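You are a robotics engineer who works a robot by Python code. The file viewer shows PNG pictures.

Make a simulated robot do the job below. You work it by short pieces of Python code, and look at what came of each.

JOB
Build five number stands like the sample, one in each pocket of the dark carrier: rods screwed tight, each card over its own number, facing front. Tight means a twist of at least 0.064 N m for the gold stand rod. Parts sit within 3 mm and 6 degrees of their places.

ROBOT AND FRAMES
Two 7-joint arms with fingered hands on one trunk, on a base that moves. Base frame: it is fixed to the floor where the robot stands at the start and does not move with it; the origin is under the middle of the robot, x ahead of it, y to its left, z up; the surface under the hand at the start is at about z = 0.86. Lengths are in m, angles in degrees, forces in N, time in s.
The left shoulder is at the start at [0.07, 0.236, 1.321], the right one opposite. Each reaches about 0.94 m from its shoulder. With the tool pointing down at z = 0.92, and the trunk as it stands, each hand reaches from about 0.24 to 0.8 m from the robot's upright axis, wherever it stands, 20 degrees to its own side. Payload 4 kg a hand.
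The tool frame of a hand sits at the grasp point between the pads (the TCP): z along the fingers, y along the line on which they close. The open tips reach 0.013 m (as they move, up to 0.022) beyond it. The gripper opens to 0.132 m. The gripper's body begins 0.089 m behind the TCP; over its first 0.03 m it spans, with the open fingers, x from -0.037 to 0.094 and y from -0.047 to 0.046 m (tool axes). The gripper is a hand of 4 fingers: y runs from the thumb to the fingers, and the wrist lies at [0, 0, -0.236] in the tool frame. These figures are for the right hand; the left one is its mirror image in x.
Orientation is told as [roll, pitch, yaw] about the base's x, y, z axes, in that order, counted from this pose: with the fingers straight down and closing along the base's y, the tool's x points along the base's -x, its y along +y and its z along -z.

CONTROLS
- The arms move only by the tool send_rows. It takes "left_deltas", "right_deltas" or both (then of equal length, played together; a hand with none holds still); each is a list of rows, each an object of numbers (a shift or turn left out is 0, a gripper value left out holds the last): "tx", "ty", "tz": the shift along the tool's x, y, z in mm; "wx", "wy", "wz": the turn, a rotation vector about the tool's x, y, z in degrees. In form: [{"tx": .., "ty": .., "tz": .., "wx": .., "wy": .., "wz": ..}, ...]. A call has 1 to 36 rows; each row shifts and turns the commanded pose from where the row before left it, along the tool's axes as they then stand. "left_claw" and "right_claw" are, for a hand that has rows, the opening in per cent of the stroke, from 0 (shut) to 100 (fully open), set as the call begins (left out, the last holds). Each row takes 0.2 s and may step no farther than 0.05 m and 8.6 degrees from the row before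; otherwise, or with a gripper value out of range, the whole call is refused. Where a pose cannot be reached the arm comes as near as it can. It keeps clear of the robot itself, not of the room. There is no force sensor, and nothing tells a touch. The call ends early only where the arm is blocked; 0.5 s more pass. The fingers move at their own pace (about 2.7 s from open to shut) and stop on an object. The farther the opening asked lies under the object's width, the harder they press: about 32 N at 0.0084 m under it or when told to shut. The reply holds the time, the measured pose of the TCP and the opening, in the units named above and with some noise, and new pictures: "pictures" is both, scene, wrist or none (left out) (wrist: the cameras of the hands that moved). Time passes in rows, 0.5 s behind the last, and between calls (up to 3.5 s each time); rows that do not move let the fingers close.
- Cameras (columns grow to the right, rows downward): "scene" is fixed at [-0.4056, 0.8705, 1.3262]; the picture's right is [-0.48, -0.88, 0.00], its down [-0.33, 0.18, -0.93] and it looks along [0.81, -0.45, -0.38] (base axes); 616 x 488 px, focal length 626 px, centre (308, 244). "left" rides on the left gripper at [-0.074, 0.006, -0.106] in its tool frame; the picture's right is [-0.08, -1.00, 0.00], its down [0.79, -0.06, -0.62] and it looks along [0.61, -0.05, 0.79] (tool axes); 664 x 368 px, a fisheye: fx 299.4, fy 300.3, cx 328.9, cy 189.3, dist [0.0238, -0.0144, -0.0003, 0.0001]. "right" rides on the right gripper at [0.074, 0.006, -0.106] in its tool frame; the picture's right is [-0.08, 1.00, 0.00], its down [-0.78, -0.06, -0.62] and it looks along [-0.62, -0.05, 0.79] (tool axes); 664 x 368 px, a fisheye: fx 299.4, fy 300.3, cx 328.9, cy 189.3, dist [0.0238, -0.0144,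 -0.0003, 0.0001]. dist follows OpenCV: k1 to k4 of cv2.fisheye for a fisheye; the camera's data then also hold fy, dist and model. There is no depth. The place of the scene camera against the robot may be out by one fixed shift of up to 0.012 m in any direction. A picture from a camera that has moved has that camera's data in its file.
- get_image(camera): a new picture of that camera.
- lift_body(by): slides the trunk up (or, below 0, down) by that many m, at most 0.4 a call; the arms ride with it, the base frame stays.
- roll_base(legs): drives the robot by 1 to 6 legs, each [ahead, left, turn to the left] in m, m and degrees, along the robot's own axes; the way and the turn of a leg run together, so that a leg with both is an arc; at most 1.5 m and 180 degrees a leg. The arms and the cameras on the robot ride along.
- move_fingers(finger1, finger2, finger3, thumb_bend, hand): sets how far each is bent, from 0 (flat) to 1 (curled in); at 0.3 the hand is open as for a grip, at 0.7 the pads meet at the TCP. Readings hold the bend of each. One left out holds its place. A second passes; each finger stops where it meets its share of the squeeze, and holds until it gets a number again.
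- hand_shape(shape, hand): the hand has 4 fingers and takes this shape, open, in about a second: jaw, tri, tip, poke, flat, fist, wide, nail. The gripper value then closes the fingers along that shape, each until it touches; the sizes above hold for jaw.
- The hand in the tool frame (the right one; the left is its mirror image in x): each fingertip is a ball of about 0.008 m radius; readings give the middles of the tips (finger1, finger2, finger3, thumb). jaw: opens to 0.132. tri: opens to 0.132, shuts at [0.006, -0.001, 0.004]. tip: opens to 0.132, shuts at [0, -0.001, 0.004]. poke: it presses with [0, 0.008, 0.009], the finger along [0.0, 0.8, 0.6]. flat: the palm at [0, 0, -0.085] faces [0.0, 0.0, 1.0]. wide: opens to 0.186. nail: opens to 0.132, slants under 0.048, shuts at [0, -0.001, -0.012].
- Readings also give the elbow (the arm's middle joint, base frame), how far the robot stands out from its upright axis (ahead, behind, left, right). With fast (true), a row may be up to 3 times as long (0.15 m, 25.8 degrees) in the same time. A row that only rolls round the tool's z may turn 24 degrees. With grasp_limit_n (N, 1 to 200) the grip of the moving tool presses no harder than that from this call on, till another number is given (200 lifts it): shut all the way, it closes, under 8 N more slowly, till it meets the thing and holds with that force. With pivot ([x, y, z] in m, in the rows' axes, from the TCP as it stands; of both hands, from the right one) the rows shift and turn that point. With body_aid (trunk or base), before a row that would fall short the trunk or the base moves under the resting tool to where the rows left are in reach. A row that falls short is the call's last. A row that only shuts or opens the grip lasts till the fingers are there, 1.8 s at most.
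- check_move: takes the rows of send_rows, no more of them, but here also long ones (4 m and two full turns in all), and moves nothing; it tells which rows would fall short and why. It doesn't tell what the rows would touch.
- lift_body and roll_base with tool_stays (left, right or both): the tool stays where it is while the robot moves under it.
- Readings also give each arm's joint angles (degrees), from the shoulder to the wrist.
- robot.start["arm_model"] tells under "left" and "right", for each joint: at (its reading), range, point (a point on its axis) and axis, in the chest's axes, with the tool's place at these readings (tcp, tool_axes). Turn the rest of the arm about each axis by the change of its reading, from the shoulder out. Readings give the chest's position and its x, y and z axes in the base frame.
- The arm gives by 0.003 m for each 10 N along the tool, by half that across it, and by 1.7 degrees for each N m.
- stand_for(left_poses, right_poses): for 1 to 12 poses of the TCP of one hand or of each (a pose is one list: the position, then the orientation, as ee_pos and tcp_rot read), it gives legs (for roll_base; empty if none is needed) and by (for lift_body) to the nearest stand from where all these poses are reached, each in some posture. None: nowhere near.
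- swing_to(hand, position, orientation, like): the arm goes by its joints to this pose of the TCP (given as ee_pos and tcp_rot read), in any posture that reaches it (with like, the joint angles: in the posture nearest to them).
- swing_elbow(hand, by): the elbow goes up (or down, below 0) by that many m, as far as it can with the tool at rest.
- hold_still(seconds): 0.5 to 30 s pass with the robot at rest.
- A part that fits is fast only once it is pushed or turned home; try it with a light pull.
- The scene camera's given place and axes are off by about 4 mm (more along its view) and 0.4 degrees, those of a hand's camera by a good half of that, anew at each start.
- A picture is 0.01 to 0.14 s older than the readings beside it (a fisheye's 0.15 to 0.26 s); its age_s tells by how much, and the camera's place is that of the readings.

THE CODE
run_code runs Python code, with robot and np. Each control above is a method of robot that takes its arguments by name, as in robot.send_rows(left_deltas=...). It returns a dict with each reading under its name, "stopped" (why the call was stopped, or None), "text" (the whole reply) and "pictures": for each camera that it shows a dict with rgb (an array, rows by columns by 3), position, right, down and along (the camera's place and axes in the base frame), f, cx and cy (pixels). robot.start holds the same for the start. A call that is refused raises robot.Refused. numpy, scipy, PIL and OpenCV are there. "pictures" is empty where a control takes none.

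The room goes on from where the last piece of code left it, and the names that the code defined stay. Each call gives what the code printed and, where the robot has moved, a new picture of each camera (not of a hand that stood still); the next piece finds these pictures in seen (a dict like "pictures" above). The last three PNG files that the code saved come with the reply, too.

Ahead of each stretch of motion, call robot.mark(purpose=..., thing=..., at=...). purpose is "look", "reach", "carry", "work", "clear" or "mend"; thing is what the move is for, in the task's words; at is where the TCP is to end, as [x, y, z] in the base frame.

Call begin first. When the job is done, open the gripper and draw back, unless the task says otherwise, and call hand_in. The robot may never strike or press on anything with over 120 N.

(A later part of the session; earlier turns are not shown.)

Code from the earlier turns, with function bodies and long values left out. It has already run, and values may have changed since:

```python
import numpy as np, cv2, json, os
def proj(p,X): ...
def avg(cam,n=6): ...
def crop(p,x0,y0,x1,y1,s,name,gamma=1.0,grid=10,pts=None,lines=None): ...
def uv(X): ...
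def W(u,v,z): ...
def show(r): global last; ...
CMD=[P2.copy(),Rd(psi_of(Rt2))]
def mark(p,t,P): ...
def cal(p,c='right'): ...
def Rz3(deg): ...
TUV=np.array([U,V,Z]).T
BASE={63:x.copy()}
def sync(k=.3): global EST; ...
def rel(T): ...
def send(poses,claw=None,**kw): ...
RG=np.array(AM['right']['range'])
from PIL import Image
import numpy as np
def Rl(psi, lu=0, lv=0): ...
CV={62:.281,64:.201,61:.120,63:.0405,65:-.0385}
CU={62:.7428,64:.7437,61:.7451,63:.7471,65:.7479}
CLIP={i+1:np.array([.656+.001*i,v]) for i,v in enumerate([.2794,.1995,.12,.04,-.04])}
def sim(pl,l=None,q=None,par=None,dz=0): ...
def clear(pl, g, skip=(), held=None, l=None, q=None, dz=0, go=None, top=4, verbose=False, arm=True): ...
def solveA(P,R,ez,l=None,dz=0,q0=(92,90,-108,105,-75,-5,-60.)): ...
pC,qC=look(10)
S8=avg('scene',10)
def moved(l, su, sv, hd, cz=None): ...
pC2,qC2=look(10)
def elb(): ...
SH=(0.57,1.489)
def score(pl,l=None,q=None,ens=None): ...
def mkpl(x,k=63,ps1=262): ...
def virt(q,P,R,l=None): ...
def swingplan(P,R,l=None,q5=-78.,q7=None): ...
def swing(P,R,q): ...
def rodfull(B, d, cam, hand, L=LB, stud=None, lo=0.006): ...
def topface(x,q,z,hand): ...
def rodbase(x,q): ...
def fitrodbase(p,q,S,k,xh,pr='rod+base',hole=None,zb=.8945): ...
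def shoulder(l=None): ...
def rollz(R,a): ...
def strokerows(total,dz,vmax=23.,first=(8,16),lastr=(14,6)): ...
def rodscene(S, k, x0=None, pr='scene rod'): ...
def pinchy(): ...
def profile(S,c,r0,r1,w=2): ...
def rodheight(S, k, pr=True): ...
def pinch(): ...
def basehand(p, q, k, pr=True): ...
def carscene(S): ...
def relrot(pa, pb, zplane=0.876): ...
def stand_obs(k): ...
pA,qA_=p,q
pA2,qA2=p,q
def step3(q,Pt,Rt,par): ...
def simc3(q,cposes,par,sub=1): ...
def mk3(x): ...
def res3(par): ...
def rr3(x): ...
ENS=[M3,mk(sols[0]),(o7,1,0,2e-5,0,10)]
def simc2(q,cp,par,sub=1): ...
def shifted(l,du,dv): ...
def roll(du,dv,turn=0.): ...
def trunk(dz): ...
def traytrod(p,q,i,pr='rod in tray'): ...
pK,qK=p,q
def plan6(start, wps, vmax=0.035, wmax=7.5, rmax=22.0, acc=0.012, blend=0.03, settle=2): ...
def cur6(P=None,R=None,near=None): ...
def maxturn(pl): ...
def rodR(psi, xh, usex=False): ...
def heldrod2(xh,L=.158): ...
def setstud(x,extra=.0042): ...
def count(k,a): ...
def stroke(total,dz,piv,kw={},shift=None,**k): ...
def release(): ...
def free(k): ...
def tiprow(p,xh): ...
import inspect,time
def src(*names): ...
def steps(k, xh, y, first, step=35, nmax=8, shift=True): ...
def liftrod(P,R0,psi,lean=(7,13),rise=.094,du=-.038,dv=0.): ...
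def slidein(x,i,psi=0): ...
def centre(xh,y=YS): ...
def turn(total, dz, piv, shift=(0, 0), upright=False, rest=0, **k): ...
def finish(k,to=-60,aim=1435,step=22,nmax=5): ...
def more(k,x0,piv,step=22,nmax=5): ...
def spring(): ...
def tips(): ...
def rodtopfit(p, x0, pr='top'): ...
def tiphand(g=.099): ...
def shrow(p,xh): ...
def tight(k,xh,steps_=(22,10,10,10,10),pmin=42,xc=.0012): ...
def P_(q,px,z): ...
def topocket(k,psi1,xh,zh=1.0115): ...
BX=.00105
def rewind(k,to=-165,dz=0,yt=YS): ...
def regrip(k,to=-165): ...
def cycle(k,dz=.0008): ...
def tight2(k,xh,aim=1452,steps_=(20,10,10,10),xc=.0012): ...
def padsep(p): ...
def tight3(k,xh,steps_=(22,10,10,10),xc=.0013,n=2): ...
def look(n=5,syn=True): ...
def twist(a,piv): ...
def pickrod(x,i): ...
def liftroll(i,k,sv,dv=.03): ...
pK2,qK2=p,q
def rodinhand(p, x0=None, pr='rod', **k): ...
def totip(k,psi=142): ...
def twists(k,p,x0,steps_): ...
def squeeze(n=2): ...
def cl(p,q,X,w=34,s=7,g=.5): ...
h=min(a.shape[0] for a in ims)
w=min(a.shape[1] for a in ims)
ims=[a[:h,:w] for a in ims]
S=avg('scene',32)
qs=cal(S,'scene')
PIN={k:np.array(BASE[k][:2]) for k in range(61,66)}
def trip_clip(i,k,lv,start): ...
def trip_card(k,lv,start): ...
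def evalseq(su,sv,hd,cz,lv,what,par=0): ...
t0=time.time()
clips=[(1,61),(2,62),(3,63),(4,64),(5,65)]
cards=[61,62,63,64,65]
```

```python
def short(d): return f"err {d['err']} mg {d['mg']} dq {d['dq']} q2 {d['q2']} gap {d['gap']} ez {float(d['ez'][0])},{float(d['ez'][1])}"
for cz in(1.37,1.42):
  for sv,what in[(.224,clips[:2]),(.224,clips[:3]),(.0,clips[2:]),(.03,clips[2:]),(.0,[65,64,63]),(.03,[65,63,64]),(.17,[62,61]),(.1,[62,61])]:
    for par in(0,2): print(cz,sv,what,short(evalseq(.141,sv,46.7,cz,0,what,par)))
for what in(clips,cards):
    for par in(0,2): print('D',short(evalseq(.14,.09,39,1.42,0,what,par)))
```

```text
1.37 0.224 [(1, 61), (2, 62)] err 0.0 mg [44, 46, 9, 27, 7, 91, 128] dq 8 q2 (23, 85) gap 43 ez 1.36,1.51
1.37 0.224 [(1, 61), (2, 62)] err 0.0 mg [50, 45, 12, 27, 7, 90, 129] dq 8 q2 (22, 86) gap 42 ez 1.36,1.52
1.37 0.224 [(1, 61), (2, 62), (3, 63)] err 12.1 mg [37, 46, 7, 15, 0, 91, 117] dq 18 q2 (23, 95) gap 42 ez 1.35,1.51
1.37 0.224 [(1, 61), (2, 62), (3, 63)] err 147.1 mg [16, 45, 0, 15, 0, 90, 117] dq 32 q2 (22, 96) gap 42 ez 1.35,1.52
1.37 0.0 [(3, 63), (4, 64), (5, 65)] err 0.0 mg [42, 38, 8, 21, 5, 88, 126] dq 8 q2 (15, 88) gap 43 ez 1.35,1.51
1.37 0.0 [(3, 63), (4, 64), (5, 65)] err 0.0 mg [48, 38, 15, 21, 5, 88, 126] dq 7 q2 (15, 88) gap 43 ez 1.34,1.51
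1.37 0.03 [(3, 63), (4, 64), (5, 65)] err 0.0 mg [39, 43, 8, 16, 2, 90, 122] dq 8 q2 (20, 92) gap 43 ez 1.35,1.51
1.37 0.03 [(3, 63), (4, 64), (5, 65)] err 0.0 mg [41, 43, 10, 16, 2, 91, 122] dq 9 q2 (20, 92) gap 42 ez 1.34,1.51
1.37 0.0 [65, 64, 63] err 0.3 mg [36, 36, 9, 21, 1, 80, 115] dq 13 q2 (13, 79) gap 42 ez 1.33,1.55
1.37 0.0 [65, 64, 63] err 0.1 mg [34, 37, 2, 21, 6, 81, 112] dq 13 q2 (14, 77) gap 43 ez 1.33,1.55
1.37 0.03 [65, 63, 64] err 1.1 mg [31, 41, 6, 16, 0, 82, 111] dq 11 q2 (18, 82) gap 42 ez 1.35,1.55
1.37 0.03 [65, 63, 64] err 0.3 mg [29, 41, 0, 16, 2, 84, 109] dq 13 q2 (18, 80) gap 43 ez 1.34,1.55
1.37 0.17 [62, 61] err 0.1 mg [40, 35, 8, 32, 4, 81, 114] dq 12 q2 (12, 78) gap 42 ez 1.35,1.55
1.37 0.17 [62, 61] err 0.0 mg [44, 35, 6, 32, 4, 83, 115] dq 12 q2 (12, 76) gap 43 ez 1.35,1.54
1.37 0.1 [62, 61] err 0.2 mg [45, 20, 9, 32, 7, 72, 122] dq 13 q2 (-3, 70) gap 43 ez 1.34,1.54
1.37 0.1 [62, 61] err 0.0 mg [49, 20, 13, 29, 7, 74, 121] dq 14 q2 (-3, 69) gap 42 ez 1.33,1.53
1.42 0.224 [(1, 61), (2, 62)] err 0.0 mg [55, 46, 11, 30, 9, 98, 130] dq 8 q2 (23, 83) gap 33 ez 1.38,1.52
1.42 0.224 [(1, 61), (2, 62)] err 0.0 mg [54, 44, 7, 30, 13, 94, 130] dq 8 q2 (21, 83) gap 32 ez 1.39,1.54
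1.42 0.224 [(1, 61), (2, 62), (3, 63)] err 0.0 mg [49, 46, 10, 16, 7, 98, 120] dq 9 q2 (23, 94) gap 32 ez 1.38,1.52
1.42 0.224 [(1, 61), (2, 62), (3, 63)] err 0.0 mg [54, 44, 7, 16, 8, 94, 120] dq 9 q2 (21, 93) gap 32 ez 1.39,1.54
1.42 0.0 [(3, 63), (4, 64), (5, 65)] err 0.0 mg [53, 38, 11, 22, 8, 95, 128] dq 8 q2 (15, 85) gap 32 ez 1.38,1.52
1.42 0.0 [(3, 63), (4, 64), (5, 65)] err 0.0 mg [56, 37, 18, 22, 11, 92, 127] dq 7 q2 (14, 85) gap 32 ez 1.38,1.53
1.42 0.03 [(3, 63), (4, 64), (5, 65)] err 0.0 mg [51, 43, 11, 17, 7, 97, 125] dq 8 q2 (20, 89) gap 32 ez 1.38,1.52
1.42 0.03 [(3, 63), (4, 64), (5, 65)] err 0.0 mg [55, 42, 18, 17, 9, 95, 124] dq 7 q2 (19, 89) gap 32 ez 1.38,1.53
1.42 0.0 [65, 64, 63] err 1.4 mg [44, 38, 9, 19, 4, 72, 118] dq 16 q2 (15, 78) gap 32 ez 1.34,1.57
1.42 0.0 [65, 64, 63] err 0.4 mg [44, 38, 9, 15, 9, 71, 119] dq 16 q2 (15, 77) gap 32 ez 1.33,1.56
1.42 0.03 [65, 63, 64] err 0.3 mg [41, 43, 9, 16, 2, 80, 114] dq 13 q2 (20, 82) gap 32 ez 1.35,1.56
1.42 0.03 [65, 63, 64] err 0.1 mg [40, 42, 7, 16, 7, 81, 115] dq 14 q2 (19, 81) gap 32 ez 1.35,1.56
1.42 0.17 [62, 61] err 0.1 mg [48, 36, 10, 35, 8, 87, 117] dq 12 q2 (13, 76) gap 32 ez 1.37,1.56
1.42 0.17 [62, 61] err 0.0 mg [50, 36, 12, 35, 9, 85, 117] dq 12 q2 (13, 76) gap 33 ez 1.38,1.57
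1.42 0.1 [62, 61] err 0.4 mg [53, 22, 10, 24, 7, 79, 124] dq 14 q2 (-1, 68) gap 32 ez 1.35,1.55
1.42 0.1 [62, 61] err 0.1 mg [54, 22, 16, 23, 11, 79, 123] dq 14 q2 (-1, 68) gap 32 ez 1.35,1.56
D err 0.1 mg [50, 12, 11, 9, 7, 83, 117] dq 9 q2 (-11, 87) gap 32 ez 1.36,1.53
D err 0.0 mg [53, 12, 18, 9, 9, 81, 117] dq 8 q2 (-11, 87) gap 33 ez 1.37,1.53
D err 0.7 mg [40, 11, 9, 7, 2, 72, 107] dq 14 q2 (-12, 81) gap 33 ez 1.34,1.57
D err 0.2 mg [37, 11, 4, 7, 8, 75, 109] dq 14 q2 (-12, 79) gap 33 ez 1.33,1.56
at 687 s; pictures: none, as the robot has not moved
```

```python
CG=dict(r=.007,h=.0222,a=.016,b=.0045,t=.0025,R=.0128,w=.001,y0=.0012,y1=.0035,zc=.0362)
def clipwire(g=CG,n=40):
    # clip frame: x along the crossbar, y across, z up from the socket's foot
    t=np.linspace(0,2*np.pi,n);out=[]
    for s in(-1,1):
        z=g['zc']+g['R']*np.cos(t);f=(z-(g['zc']-g['R']))/(2*g['R']);out.append(np.c_[g['R']*np.sin(t),s*(g['y0']+(g['y1']-g['y0'])*f),z])
    return out
def cliprender(q,B,Rm,box,g=CG,ss=4):
    x0,y0,x1,y1=box;m=np.zeros(((y1-y0)*ss,(x1-x0)*ss),np.uint8);sh=4
    f=lambda X:np.round(((proj(q,X@Rm.T+B)-[x0,y0]+.5)*ss-.5)*2**sh).astype(np.int32)
    t=np.linspace(0,2*np.pi,32,endpoint=False);c=np.c_[g['r']*np.cos(t),g['r']*np.sin(t),0*t]
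    cv2.fillConvexPoly(m,cv2.convexHull(f(np.vstack([c,c+[0,0,g['h']]]))),255,cv2.LINE_AA,sh)
    cb=np.array([[sx*g['a'],sy*g['b'],g['h']+sz*g['t']] for sx in(-1,1) for sy in(-1,1) for sz in(0,1)]);cv2.fillConvexPoly(m,cv2.convexHull(f(cb)),255,cv2.LINE_AA,sh)
    cam=Rm.T@(np.array(q['position'])-B)
    for w in clipwire(g):
        tg=np.gradient(w,axis=0);nn=np.cross(tg,w-cam);nn/=np.linalg.norm(nn,axis=1)[:,None];A,Bb=f(w+g['w']*nn),f(w-g['w']*nn);rr_=np.linalg.norm(A-Bb,axis=1)/2;C=f(w)
        for i in range(len(w)-1):
            cv2.fillConvexPoly(m,cv2.convexHull(np.array([A[i],A[i+1],Bb[i+1],Bb[i]])),255,cv2.LINE_AA,sh);cv2.circle(m,tuple(int(v) for v in C[i]),int(rr_[i]),255,-1,cv2.LINE_AA,sh)
    m=cv2.erode(m,np.ones((2,2),np.uint8)) if False else m
    return cv2.GaussianBlur(cv2.resize(m.astype(np.float32)/255,(x1-x0,y1-y0),interpolation=cv2.INTER_AREA),(0,0),.6)
def darkness(p,box,k=25):
    x0,y0,x1,y1=box;g=p['frgb'].mean(2);bg=cv2.morphologyEx(g,cv2.MORPH_CLOSE,cv2.getStructuringElement(cv2.MORPH_ELLIPSE,(k,k)));bg=cv2.GaussianBlur(bg,(0,0),2)
    return np.clip((1-g/bg)[y0:y1,x0:x1],0,1)
def clipbox(q,B,m=12):
    c=proj(q,np.array([B+[dx,dy,dz] for dx in(-.018,.018) for dy in(-.018,.018) for dz in(0,.05)]));H,Wd=q['rgb'].shape[:2]
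    return [max(0,int(c[:,0].min()-m/3)),max(0,int(c[:,1].min()-m/3)),min(Wd,int(c[:,0].max()+m/3)),min(H,int(c[:,1].max()+m/3))]
def clipfit(views,x0,g=CG,free=(),zfix=None,show_=None,pr='clip'):
    # views: list of (p,q); x: u,v,z of the foot, yaw of the crossbar from the v axis
    B0=W(*x0[:3]);bx=[clipbox(q,B0) for p,q in views];D=[np.clip((darkness(p,b,45)-.22)/.36,0,1) for (p,q),b in zip(views,bx)]
    M=[~p['mask'][b[1]:b[3],b[0]:b[2]] if 'mask' in p else np.ones(d.shape,bool) for (p,q),b,d in zip(views,bx,D)]
    sc=np.r_[.001,.001,.001,3,[.001]*len(free)];z0=np.r_[x0,[g[k] for k in free]]
    def rend(z,i):
        x=z0+z*sc;gg=dict(g);gg.update(zip(free,x[4:]));return cliprender(views[i][1],W(*x[:3]),TUV@Rz3(90+x[3]),bx[i],gg)
    z=np.zeros(len(z0))
    for bl in(3,1.2,.01):
        f=lambda z:np.r_[np.concatenate([cv2.GaussianBlur((rend(z,i)-D[i])*M[i],(0,0),bl).ravel() for i in range(len(views))]),z*np.r_[.02,.02,30 if zfix else .3,.02,[.3]*len(free)]]
        def J(z,h=.12):
            return np.array([(f(z+h*e)-f(z-h*e))/(2*h) for e in np.eye(len(z))]).T
        for it in range(5): z=z-np.linalg.lstsq(J(z),f(z),rcond=None)[0]
    x=z0+z*sc
    if pr: print(pr,np.round(x[:4],4),{k:round(float(v),4) for k,v in zip(free,x[4:])},'rms',round(float(np.sqrt(np.mean(f(z)**2))),3))
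    if show_:
        ims=[cv2.resize((np.dstack([1-D[i],1-rend(z,i),1-rend(z,i)])*255).astype(np.uint8),None,fx=5,fy=5,interpolation=cv2.INTER_NEAREST) for i in range(len(views))];h=max(a.shape[0] for a in ims)
        Image.fromarray(np.hstack([np.pad(a,((0,h-a.shape[0]),(0,4),(0,0))) for a in ims])).save(show_)
    return x
for n,(p,q) in dict(C=(pC,qC),C2=(pC2,qC2),A=(pA,qA_),A2=(pA2,qA2),K=(pK,qK),K2=(pK2,qK2)).items():
    print(n,np.round(uv(np.array(q['position'])),3),[np.round(proj(q,W(*CLIP[i],.897))).astype(int).tolist() for i in range(1,6)])
x1=clipfit([(pC,qC),(pK2,qK2)],[*CLIP[1],.87,-10],show_='a.png')
x3=clipfit([(pC2,qC2),(pK2,qK2)],[*CLIP[3],.87,10],show_='b.png')
```

```text
C [0.73  0.261 1.106] [[276, 83], [381, 109], [468, 136], [531, 160], [574, 178]]
C2 [0.76  0.104 1.106] [[161, 163], [237, 145], [332, 126], [433, 111], [521, 101]]
A [0.551 0.028 1.021] [[544, -250], [565, -202], [577, -113], [559, 24], [509, 163]]
A2 [0.565 0.031 0.991] [[545, -267], [574, -223], [597, -131], [578, 35], [511, 200]]
K [0.71  0.206 1.088] [[448, -90], [312, -92], [183, -63], [90, -20], [31, 19]]
K2 [0.594 0.291 1.175] [[249, 29], [165, 51], [96, 78], [43, 104], [5, 127]]
clip [ 0.6552  0.2801  0.872  -0.1417] {} rms 0.269
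clip [  0.6586   0.1215   0.8645 -11.42  ] {} rms 0.334
at 687 s; pictures: a.png, b.png
```

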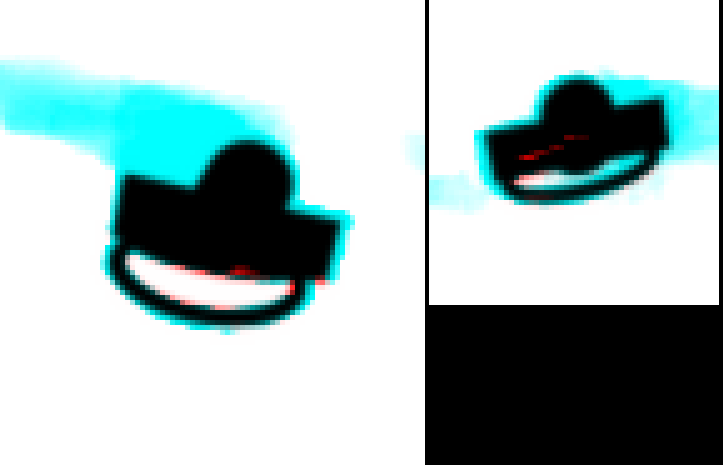

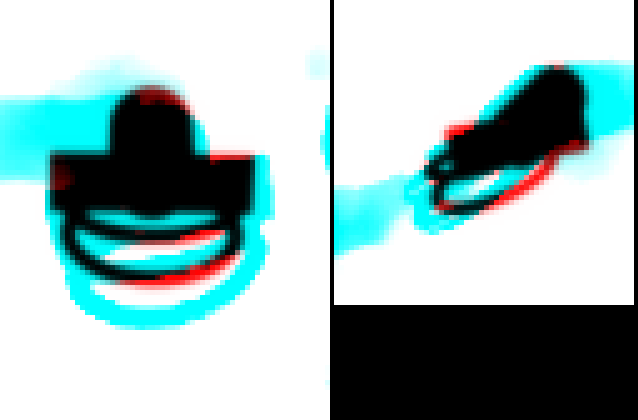

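```python
def dark2(p,b): return np.clip((darkness(p,b,45)-.45)/.3,0,1)
import re
def clipfit(views,x0,g=CG,free=(),zfix=None,show_=None,pr='clip',dk=None):
    dk=dk or dark2;B0=W(*x0[:3]);bx=[clipbox(q,B0) for p,q in views];D=[dk(p,b) for (p,q),b in zip(views,bx)]
    M=[~p['mask'][b[1]:b[3],b[0]:b[2]] if 'mask' in p else np.ones(d.shape,bool) for (p,q),b,d in zip(views,bx,D)]
    sc=np.r_[.001,.001,.001,3,[.001]*len(free)];z0=np.r_[x0,[g[k] for k in free]]
    def rend(z,i):
        x=z0+z*sc;gg=dict(g);gg.update(zip(free,x[4:]));return cliprender(views[i][1],W(*x[:3]),TUV@Rz3(90+x[3]),bx[i],gg)
    z=np.zeros(len(z0))
    for bl in(3,1.2,.01):
        f=lambda z:np.r_[np.concatenate([cv2.GaussianBlur((rend(z,i)-D[i])*M[i],(0,0),bl).ravel() for i in range(len(views))]),z*np.r_[.02,.02,30 if zfix else .3,.02,[.3 if bl<2 else 10]*len(free)]]
        J=lambda z,h=.12:np.array([(f(z+h*e)-f(z-h*e))/(2*h) for e in np.eye(len(z))]).T
        for it in range(5): z=z-np.linalg.lstsq(J(z),f(z),rcond=None)[0]
    x=z0+z*sc
    if pr: print(pr,np.round(x[:4],4),{k:round(float(v),4) for k,v in zip(free,x[4:])},'rms',round(float(np.sqrt(np.mean(f(z)**2))),3))
    if show_:
        ims=[cv2.resize((np.dstack([1-D[i],1-rend(z,i),1-rend(z,i)])*255).astype(np.uint8),None,fx=5,fy=5,interpolation=cv2.INTER_NEAREST) for i in range(len(views))];h=max(a.shape[0] for a in ims)
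        Image.fromarray(np.hstack([np.pad(a,((0,h-a.shape[0]),(0,4),(0,0))) for a in ims])).save(show_)
    return x
S=avg('scene',32);qs=cal(S,'scene')
fr=('r','a','b','R','w','y0','y1','zc','h')
x=clipfit([(pC,qC),(pK2,qK2),(pC2,qC2)],[*CLIP[1],.871,0],free=fr,show_='a.png')
x=clipfit([(pC,qC),(pK2,qK2),(pC2,qC2)],[*CLIP[2],.871,0],free=fr)
x=clipfit([(pC2,qC2),(pC,qC),(pK2,qK2)],[*CLIP[3],.871,0],free=fr,show_='b.png')
x=clipfit([(pC2,qC2),(pC,qC)],[*CLIP[4],.871,0],free=fr)
x=clipfit([(pC2,qC2),(pA,qA_),(pA2,qA2)],[*CLIP[5],.871,0],free=fr,show_='c.png')
```

```text
clip [0.6548 0.28   0.8706 0.8465] {'r': 0.0085, 'a': 0.0173, 'b': 0.0052, 'R': 0.0135, 'w': 0.001, 'y0': 0.0012, 'y1': 0.0039, 'zc': 0.0358, 'h': 0.02} rms 0.154
clip [0.6563 0.2013 0.8696 2.2999] {'r': 0.009, 'a': 0.0171, 'b': 0.0048, 'R': 0.0149, 'w': 0.001, 'y0': -0.0035, 'y1': 0.0046, 'zc': 0.0321, 'h': 0.0211} rms 0.137
clip [0.657  0.1209 0.8691 0.2023] {'r': 0.008, 'a': 0.0172, 'b': 0.0045, 'R': 0.0134, 'w': 0.001, 'y0': 0.0021, 'y1': 0.0037, 'zc': 0.0385, 'h': 0.0212} rms 0.133
clip [ 0.6584  0.0402  0.871  -0.0119] {'r': 0.007, 'a': 0.016, 'b': 0.0045, 'R': 0.0128, 'w': 0.001, 'y0': 0.0012, 'y1': 0.0035, 'zc': 0.0362, 'h': 0.0222} rms 0.084
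clip [ 0.6635 -0.0381  0.8701  3.2395] {'r': 0.0042, 'a': 0.0215, 'b': 0.0068, 'R': 0.0135, 'w': 0.0043, 'y0': 0.0043, 'y1': 0.0055, 'zc': 0.0504, 'h': 0.0299} rms 0.196
at 687 s; pictures: a.png, b.png, c.png
```

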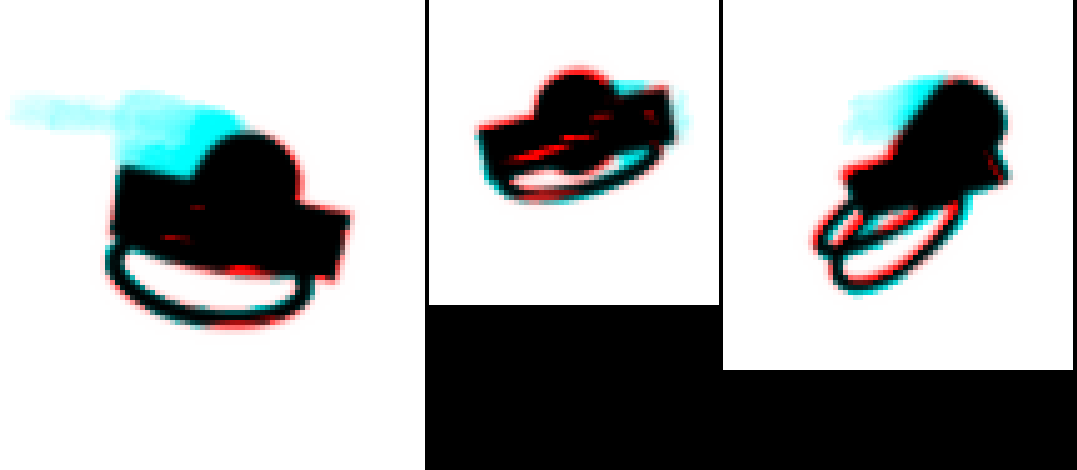

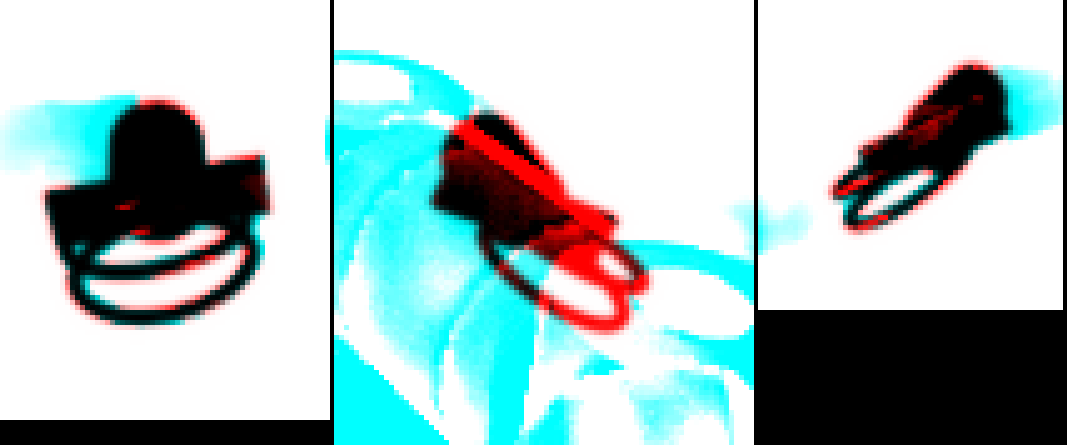

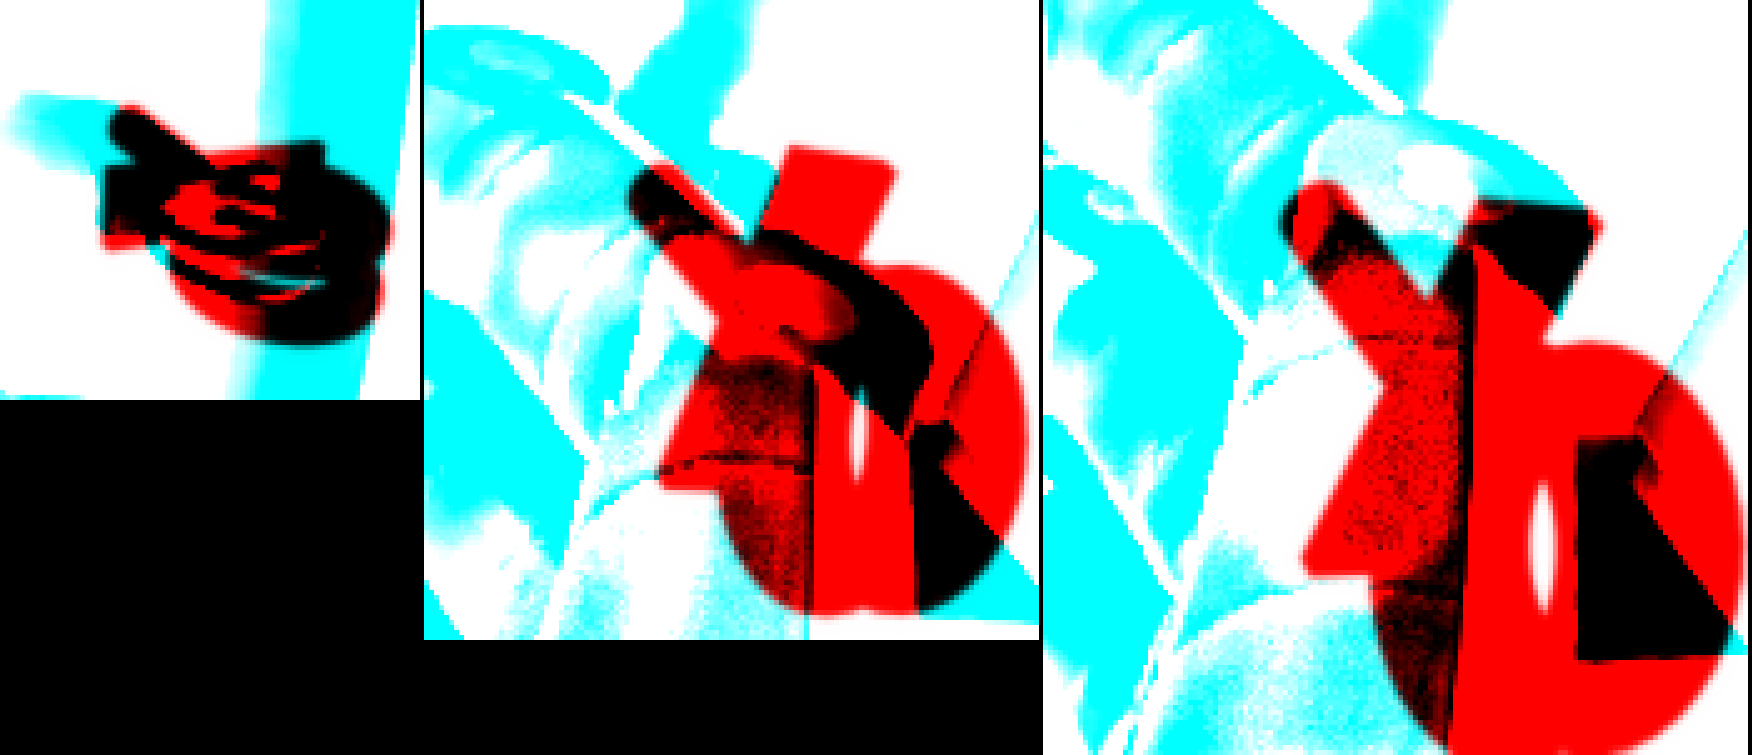

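```python
CLIP.update({1:np.array([.655,.28]),2:np.array([.656,.2008]),3:np.array([.657,.1207]),4:np.array([.6583,.0402]),5:np.array([.6594,-.0395])})
mark('reach','clip',W(*CLIP[1],.886))
trunk(.045);sync(1);s=cur6(near=90);print(s)
pl=plan6(s,[(s[0],s[1],1.09,89,0,0),(.50,.47,1.085,90,0,0),(CLIP[1][0]-.008,CLIP[1][1]+.01,.965,90.5,0,0),(*CLIP[1],.945,90.5,0,0)],vmax=.04,blend=.016)
clear([tuple(CMD)]+pl,.031,held=tiphand(),go=.132,top=5);sc=score(pl);print(len(pl),sc);assert sc[0].min()>.02 and sc[1].min()>3
```

```text
t 688.5 stop None uvz [0.3835 0.568  1.0389] rpy [-0.1 -0.1 88. ] gap 0.031 q [107.3, 33.6, -124.5, 110.4, -62.0, 5.1, 32.8] chest 1.4089
[ 0.3842  0.5688  1.0389 87.9333  0.0937  0.0891]
  model0: err 0 margin 11 (j3) elbow z 1.404..1.509 end [0.471 0.113 1.404] [  96   70 -129   78  -58    9  -34] dq 5
  model1: err 0 margin 15 (j5) elbow z 1.397..1.515 end [0.47  0.11  1.397] [  92   71 -123   77  -60    7  -35] dq 5
  gaps: R62 9 (thumb at [0.384 0.569 1.039]); P62 12 (f2 at [0.385 0.568 1.068]); P63 13 (f1 at [0.46  0.504 1.087]); clip1 17 (thumb at [0.655 0.28  0.945]); R63 29 (f1 at [0.46  0.504 1.087]); shelf 39 (arm at [0.501 0.468 1.083])
18 (array([0.0399, 0.0388, 0.0385]), array([11.2304, 14.5649, 14.4152]), array([0., 0., 0.]), array([1.4042, 1.3972, 1.4052]))
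at 689 s; pictures: scene, right, left
```

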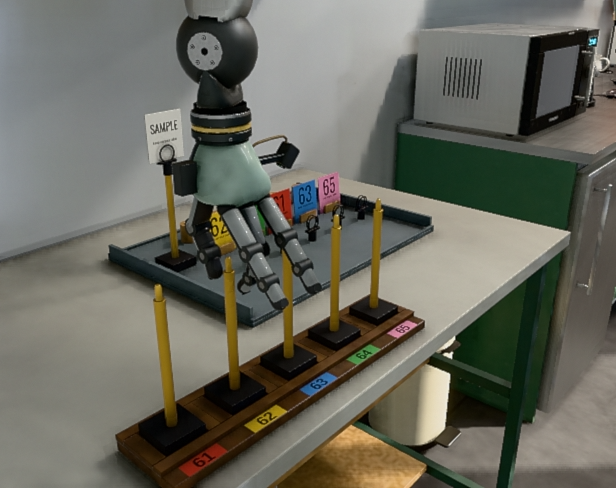

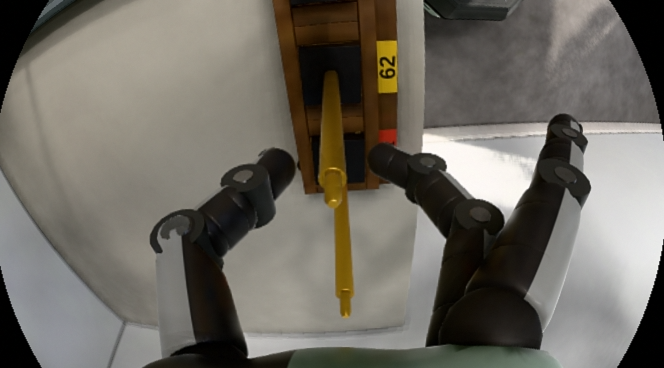

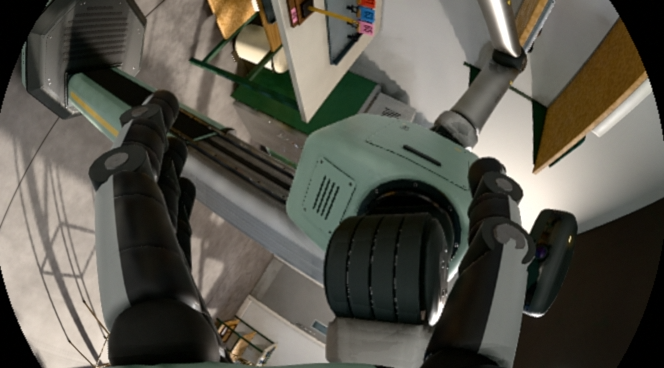

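```python
send(pl,fast=True);print(elb());tips()
p,q=look(16);pH1,qH1=p,q
CG.update(a=.0165,b=.0047,R=.0133,y1=.0037,zc=.0365)
x=clipfit([(p,q)],[*CLIP[1],.870,.5],zfix=True,show_='b.png')
crop(p,270,70,400,200,7,'a.png',gamma=.5)
```

```text
t 693.0 stop None uvz [0.6533 0.2774 0.9441] rpy [ 0.5  0.  90.4] gap 0.031 q [92.3, 70.4, -124.0, 77.3, -59.1, 7.8, -34.6] chest 1.4105
  meas [0.6539 0.2785 0.9441] psi 90.24 meas-cmd mm [-1.1 -1.5 -0.9] deg(tool) [-0.48  0.14  0.26]
  rows 18 dt 4.5
[0.4697 0.1158 1.3991]
  tips [[23.0, 102.9, -12.2], [0.1, 23.7, 4.8], [-23.5, 103.2, -12.6], [-0.5, -24.8, 3.7]] [0.01, 0.6, 0.0, 0.61] tip 0.031
clip [0.6549 0.2799 0.87   2.1942] {} rms 0.142
at 693 s; pictures: scene, right, b.png, a.png
```

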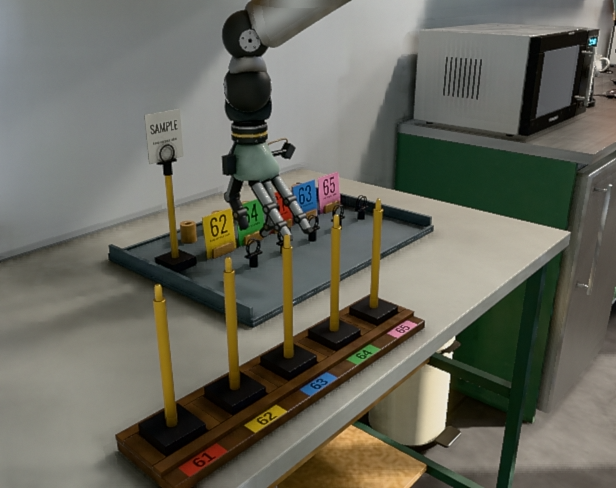

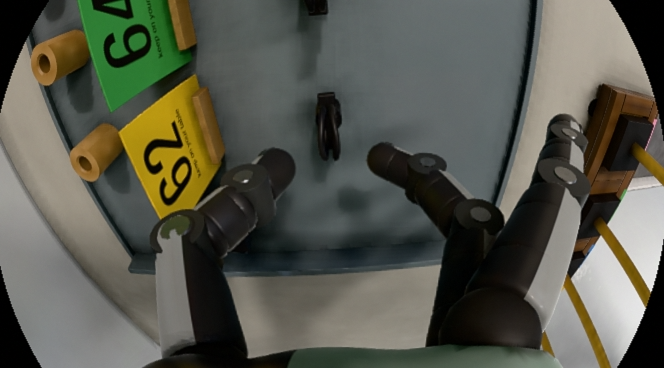

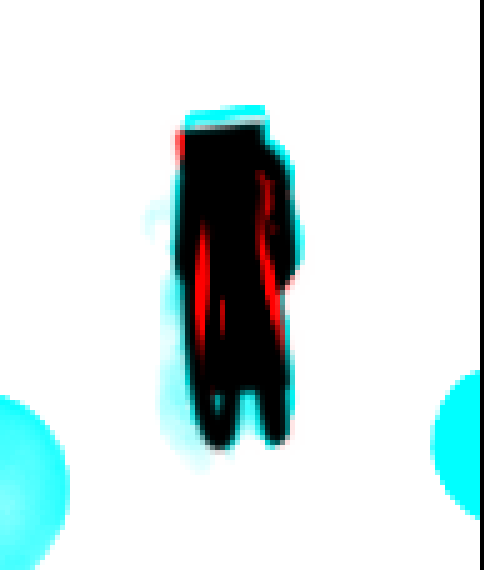

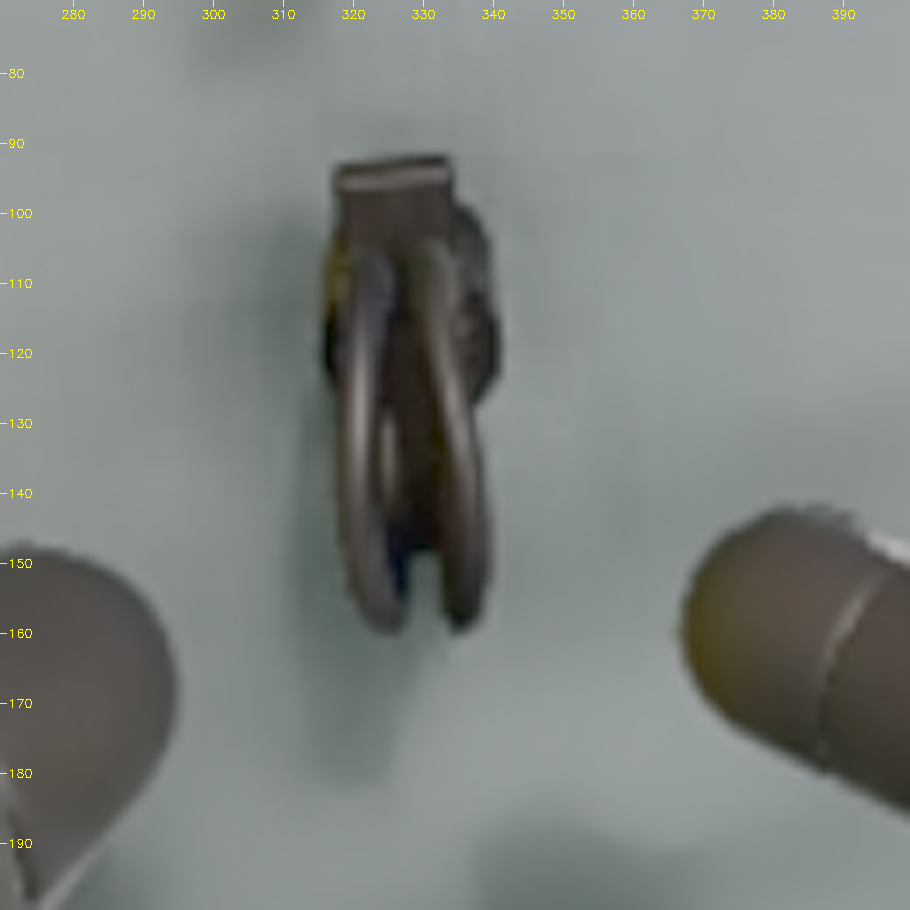

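```python
def clipdims(views,X0,g=CG,free=('r','a','b','R','w','y0','y1','zc','h')):
    # every view has its own clip pose (u,v,yaw); dimensions are shared
    bx=[clipbox(q,W(*x[:3])) for (p,q),x in zip(views,X0)];D=[dark2(p,b) for (p,q),b in zip(views,bx)];n=len(views);nf=len(free)
    def rend(z,i):
        gg=dict(g);gg.update({k:g[k]+.001*v for k,v in zip(free,z[:nf])});o=z[nf+3*i:nf+3*i+3];x=X0[i]
        return cliprender(views[i][1],W(x[0]+.001*o[0],x[1]+.001*o[1],x[2]),TUV@Rz3(90+x[3]+3*o[2]),bx[i],gg)
    z=np.zeros(nf+3*n)
    for bl in(2,.8,.01):
        f=lambda z:np.r_[np.concatenate([cv2.GaussianBlur((rend(z,i)-D[i]),(0,0),bl).ravel() for i in range(n)]),z*np.r_[[.5 if bl<1.5 else 10]*nf,[.02]*(3*n)]]
        J=lambda z,h=.15:np.array([(f(z+h*e)-f(z-h*e))/(2*h) for e in np.eye(len(z))]).T
        for it in range(4): z=z-np.linalg.lstsq(J(z),f(z),rcond=None)[0]
    print({k:round(g[k]+.001*v,4) for k,v in zip(free,z[:nf])},np.round(z[nf:].reshape(-1,3)*[1,1,3],1).tolist())
    ims=[cv2.resize((np.dstack([1-D[i],1-rend(z,i),1-rend(z,i)])*255).astype(np.uint8),None,fx=4,fy=4,interpolation=cv2.INTER_NEAREST) for i in range(n)];h=max(a.shape[0] for a in ims)
    Image.fromarray(np.hstack([np.pad(a,((0,h-a.shape[0]),(0,4),(0,0))) for a in ims])).save('a.png');return {k:g[k]+.001*v for k,v in zip(free,z[:nf])}
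X=lambda i:[*CLIP[i],.870,.5]
gd=clipdims([(pH1,qH1),(pC,qC),(pC2,qC2),(pC2,qC2),(pC2,qC2),(pK2,qK2)],[X(1),X(1),X(3),X(2),X(1),X(2)])
S=avg('scene',32);qs=cal(S,'scene')
c=proj(qs,W(*CLIP[1],.895));crop(S,c[0]-20,c[1]-24,c[0]+20,c[1]+24,16,'b.png',gamma=.7,pts=proj(qs,np.array([W(*CLIP[1],z) for z in(.87,.8922,.92)]+[W(CLIP[1][0],CLIP[1][1]+s_*.017,.8935) for s_ in(-1,1)])))
```

```text
{'r': np.float64(0.008), 'a': np.float64(0.0174), 'b': np.float64(0.0048), 'R': np.float64(0.0136), 'w': np.float64(0.0011), 'y0': np.float64(0.0009), 'y1': np.float64(0.004), 'zc': np.float64(0.0368), 'h': np.float64(0.02)} [[-0.2, -0.4, -0.1], [0.4, 0.4, -1.7], [-0.4, 0.1, -0.7], [-0.7, -0.7, 0.0], [-0.8, -0.4, 0.8], [-0.1, -0.1, 1.5]]
at 693 s; pictures: a.png, b.png
```

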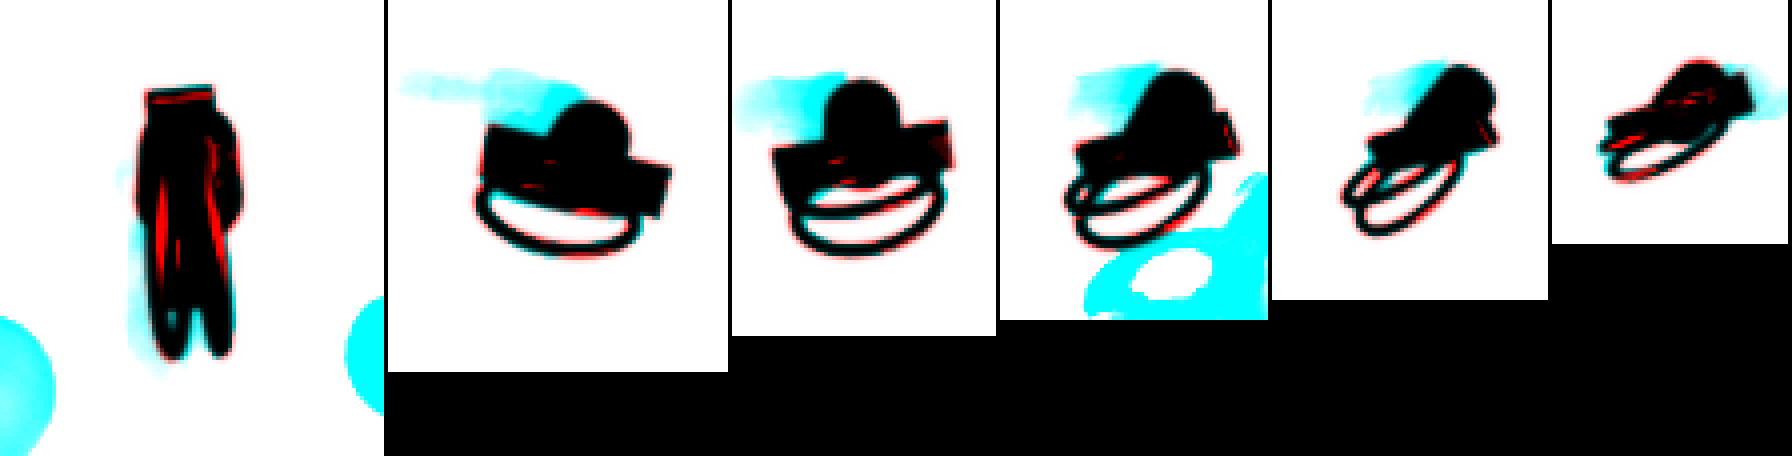

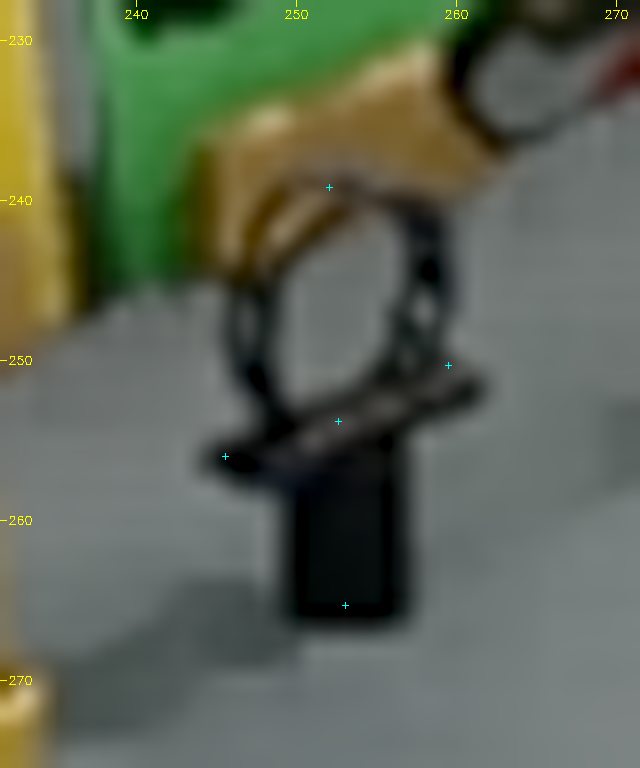

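```python
import inspect,time
names=['W','uv','Rd','Rl','psi_of','sync','rel','show','mark','plan','plan6','cur6','wp','tail','slowstart','send','go','grip','squeeze','look','avg','toolcam','proj','ray','onz','crop','clear','score','sim','tiphand']
Image.fromarray(pH1['rgb'].astype(np.uint8)).resize((1328,736),Image.LANCZOS).save('a.png')
```

```text
at 693 s; pictures: a.png
```

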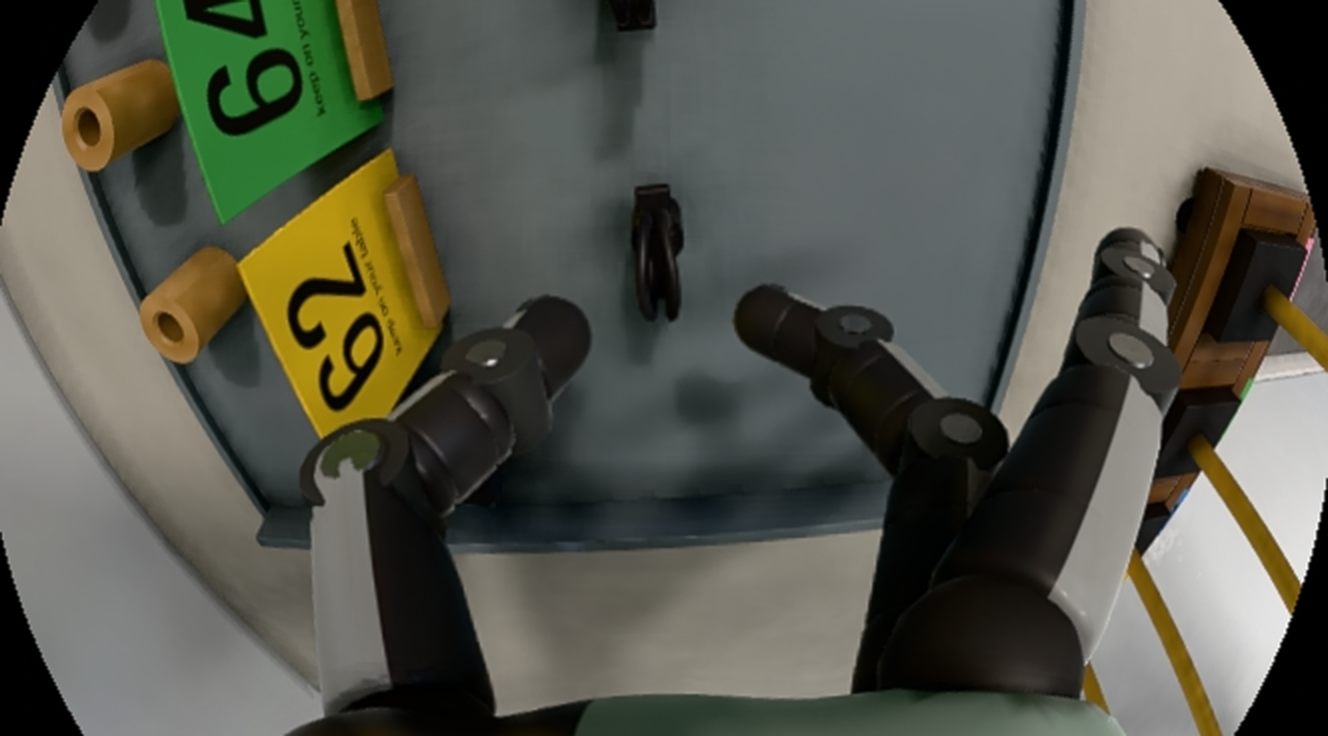

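```python
CG.update(r=.0076,h=.021,a=.0172,b=.0048,R=.0135,w=.0011,y0=.001,y1=.004,zc=.0367)
x=clipfit([(pH1,qH1)],[.6548,.2796,.870,.5],zfix=True)
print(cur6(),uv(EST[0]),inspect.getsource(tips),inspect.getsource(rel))
Rg=Rl(90.5);Pg=W(x[0],x[1],.8865)-Rg@np.array([BX,.0003,0]);print(uv(Pg),BX)
c=rel((Pg,Rg));s=cur6();e=cur6(*c)
pl=plan6(s,[(e[0],e[1],s[2]-.02,*e[3:]),tuple(e)],vmax=.022,acc=.008,blend=.01)
clear(pl,.031,skip=('clip1',),held=tiphand(),go=.132)
mark('reach','clip',Pg)
send(pl);tips()
p,q=look();x2=clipfit([(p,q)],[x[0],x[1],.870,x[3]],zfix=True,show_='b.png')
print('tool',np.round(1000*EST[1].T@(W(x2[0],x2[1],.8825)-EST[0]),1),cur6(*EST))
crop(p,230,80,430,280,5,'a.png',gamma=.6)
```

```text
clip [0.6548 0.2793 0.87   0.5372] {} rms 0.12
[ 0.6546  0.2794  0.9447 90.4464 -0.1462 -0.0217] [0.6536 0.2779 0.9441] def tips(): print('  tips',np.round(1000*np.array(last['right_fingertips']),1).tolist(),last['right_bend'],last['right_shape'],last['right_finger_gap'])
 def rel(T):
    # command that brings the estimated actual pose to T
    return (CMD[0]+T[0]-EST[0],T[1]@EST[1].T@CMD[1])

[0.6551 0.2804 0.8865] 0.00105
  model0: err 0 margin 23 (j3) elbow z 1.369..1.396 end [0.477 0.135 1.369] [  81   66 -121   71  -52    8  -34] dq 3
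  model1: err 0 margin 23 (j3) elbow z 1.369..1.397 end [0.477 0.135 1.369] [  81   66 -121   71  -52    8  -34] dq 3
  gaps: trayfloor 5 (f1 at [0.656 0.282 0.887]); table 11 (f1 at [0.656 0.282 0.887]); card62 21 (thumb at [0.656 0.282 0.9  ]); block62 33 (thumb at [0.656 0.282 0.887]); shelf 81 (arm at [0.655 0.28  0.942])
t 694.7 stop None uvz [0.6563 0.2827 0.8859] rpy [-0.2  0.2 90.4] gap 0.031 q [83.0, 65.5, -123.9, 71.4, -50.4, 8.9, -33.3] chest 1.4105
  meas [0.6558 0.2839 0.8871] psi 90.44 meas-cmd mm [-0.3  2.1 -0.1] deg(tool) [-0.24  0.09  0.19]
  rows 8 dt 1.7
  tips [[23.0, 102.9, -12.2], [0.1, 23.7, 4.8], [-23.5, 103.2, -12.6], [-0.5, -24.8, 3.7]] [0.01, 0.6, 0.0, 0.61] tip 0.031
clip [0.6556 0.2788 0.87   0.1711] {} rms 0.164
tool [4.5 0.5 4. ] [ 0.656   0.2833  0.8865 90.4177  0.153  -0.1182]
at 695 s; pictures: scene, right, b.png, a.png
```

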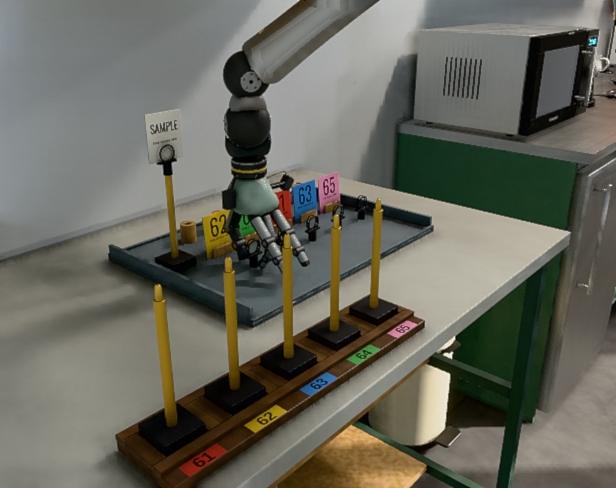

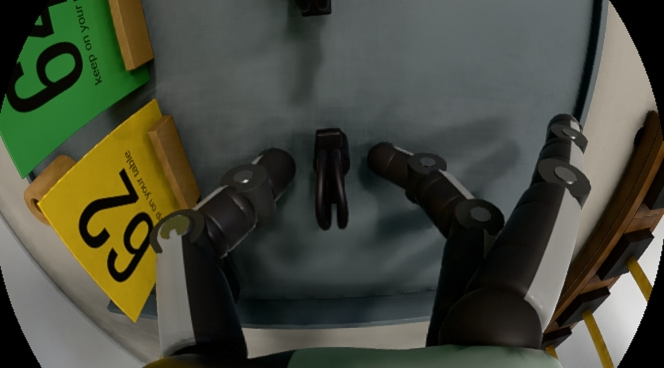

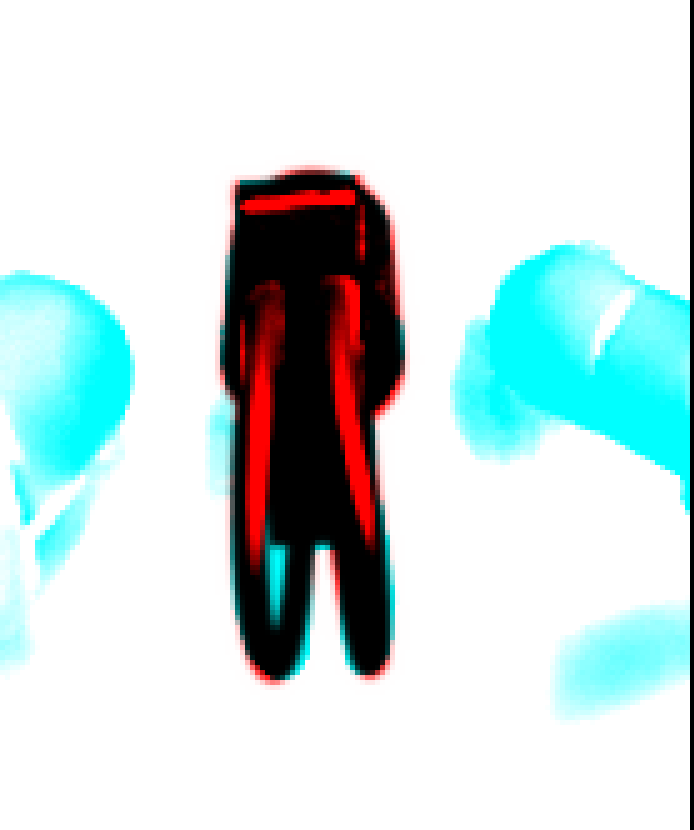

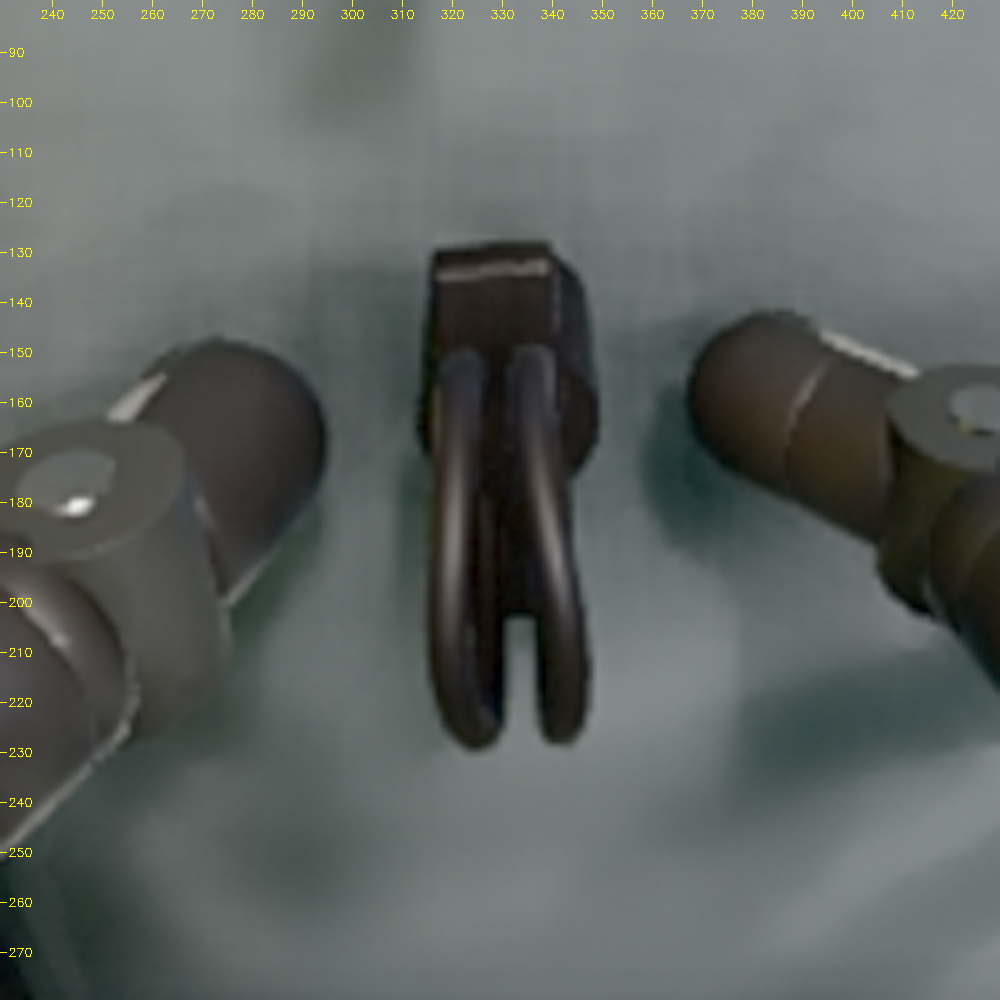

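```python
def cliptool(p,q,x0,show_='b.png',h=.0125):
    x=clipfit([(p,q)],x0,zfix=True,show_=show_);t=EST[1].T@(W(x[0],x[1],x[2]+h)-EST[0]);print('  tool',np.round(1000*t,1),'yaw rel',round(x[3]+90-cur6(*EST)[3],1),'est',np.round(cur6(*EST),4),'cmd',np.round(cur6(),4));return x,t
xf=clipfit([(p,q)],[x2[0],x2[1],.870,x2[3]],zfix=False)
d=CMD[1]@np.array([.0045-BX,.0005-.0003,0])
P,R=CMD[0].copy(),CMD[1].copy()
send([(P+.8*d,R),(P+d,R)])
p,q=look();x2,t=cliptool(p,q,[x2[0],x2[1],.870,x2[3]])
xf=clipfit([(p,q)],[x2[0],x2[1],.870,x2[3]],zfix=False)
crop(p,230,80,430,280,5,'a.png',gamma=.6);pG1,qG1=p,q
```

```text
clip [0.6556 0.279  0.8696 0.209 ] {} rms 0.163
t 695.4 stop None uvz [0.6543 0.2779 0.8856] rpy [-0.2  0.2 90.4] gap 0.031 q [83.0, 66.1, -123.9, 71.8, -50.3, 8.7, -33.5] chest 1.4105
  meas [0.6565 0.2787 0.8873] psi 90.32 meas-cmd mm [ 0.7 -0.1  0.4] deg(tool) [-0.1   0.22  0.25]
  rows 2 dt 0.7
clip [0.6558 0.2785 0.87   0.1664] {} rms 0.163
  tool [-0.2 -0.4  4. ] yaw rel -0.2 est [ 0.6554  0.2783  0.8865 90.3585  0.1928 -0.2087] cmd [ 0.6557  0.2786  0.8868 90.5015  0.2572 -0.0624]
clip [0.6558 0.2782 0.8704 0.0782] {} rms 0.163
at 695 s; pictures: scene, right, b.png, a.png
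```

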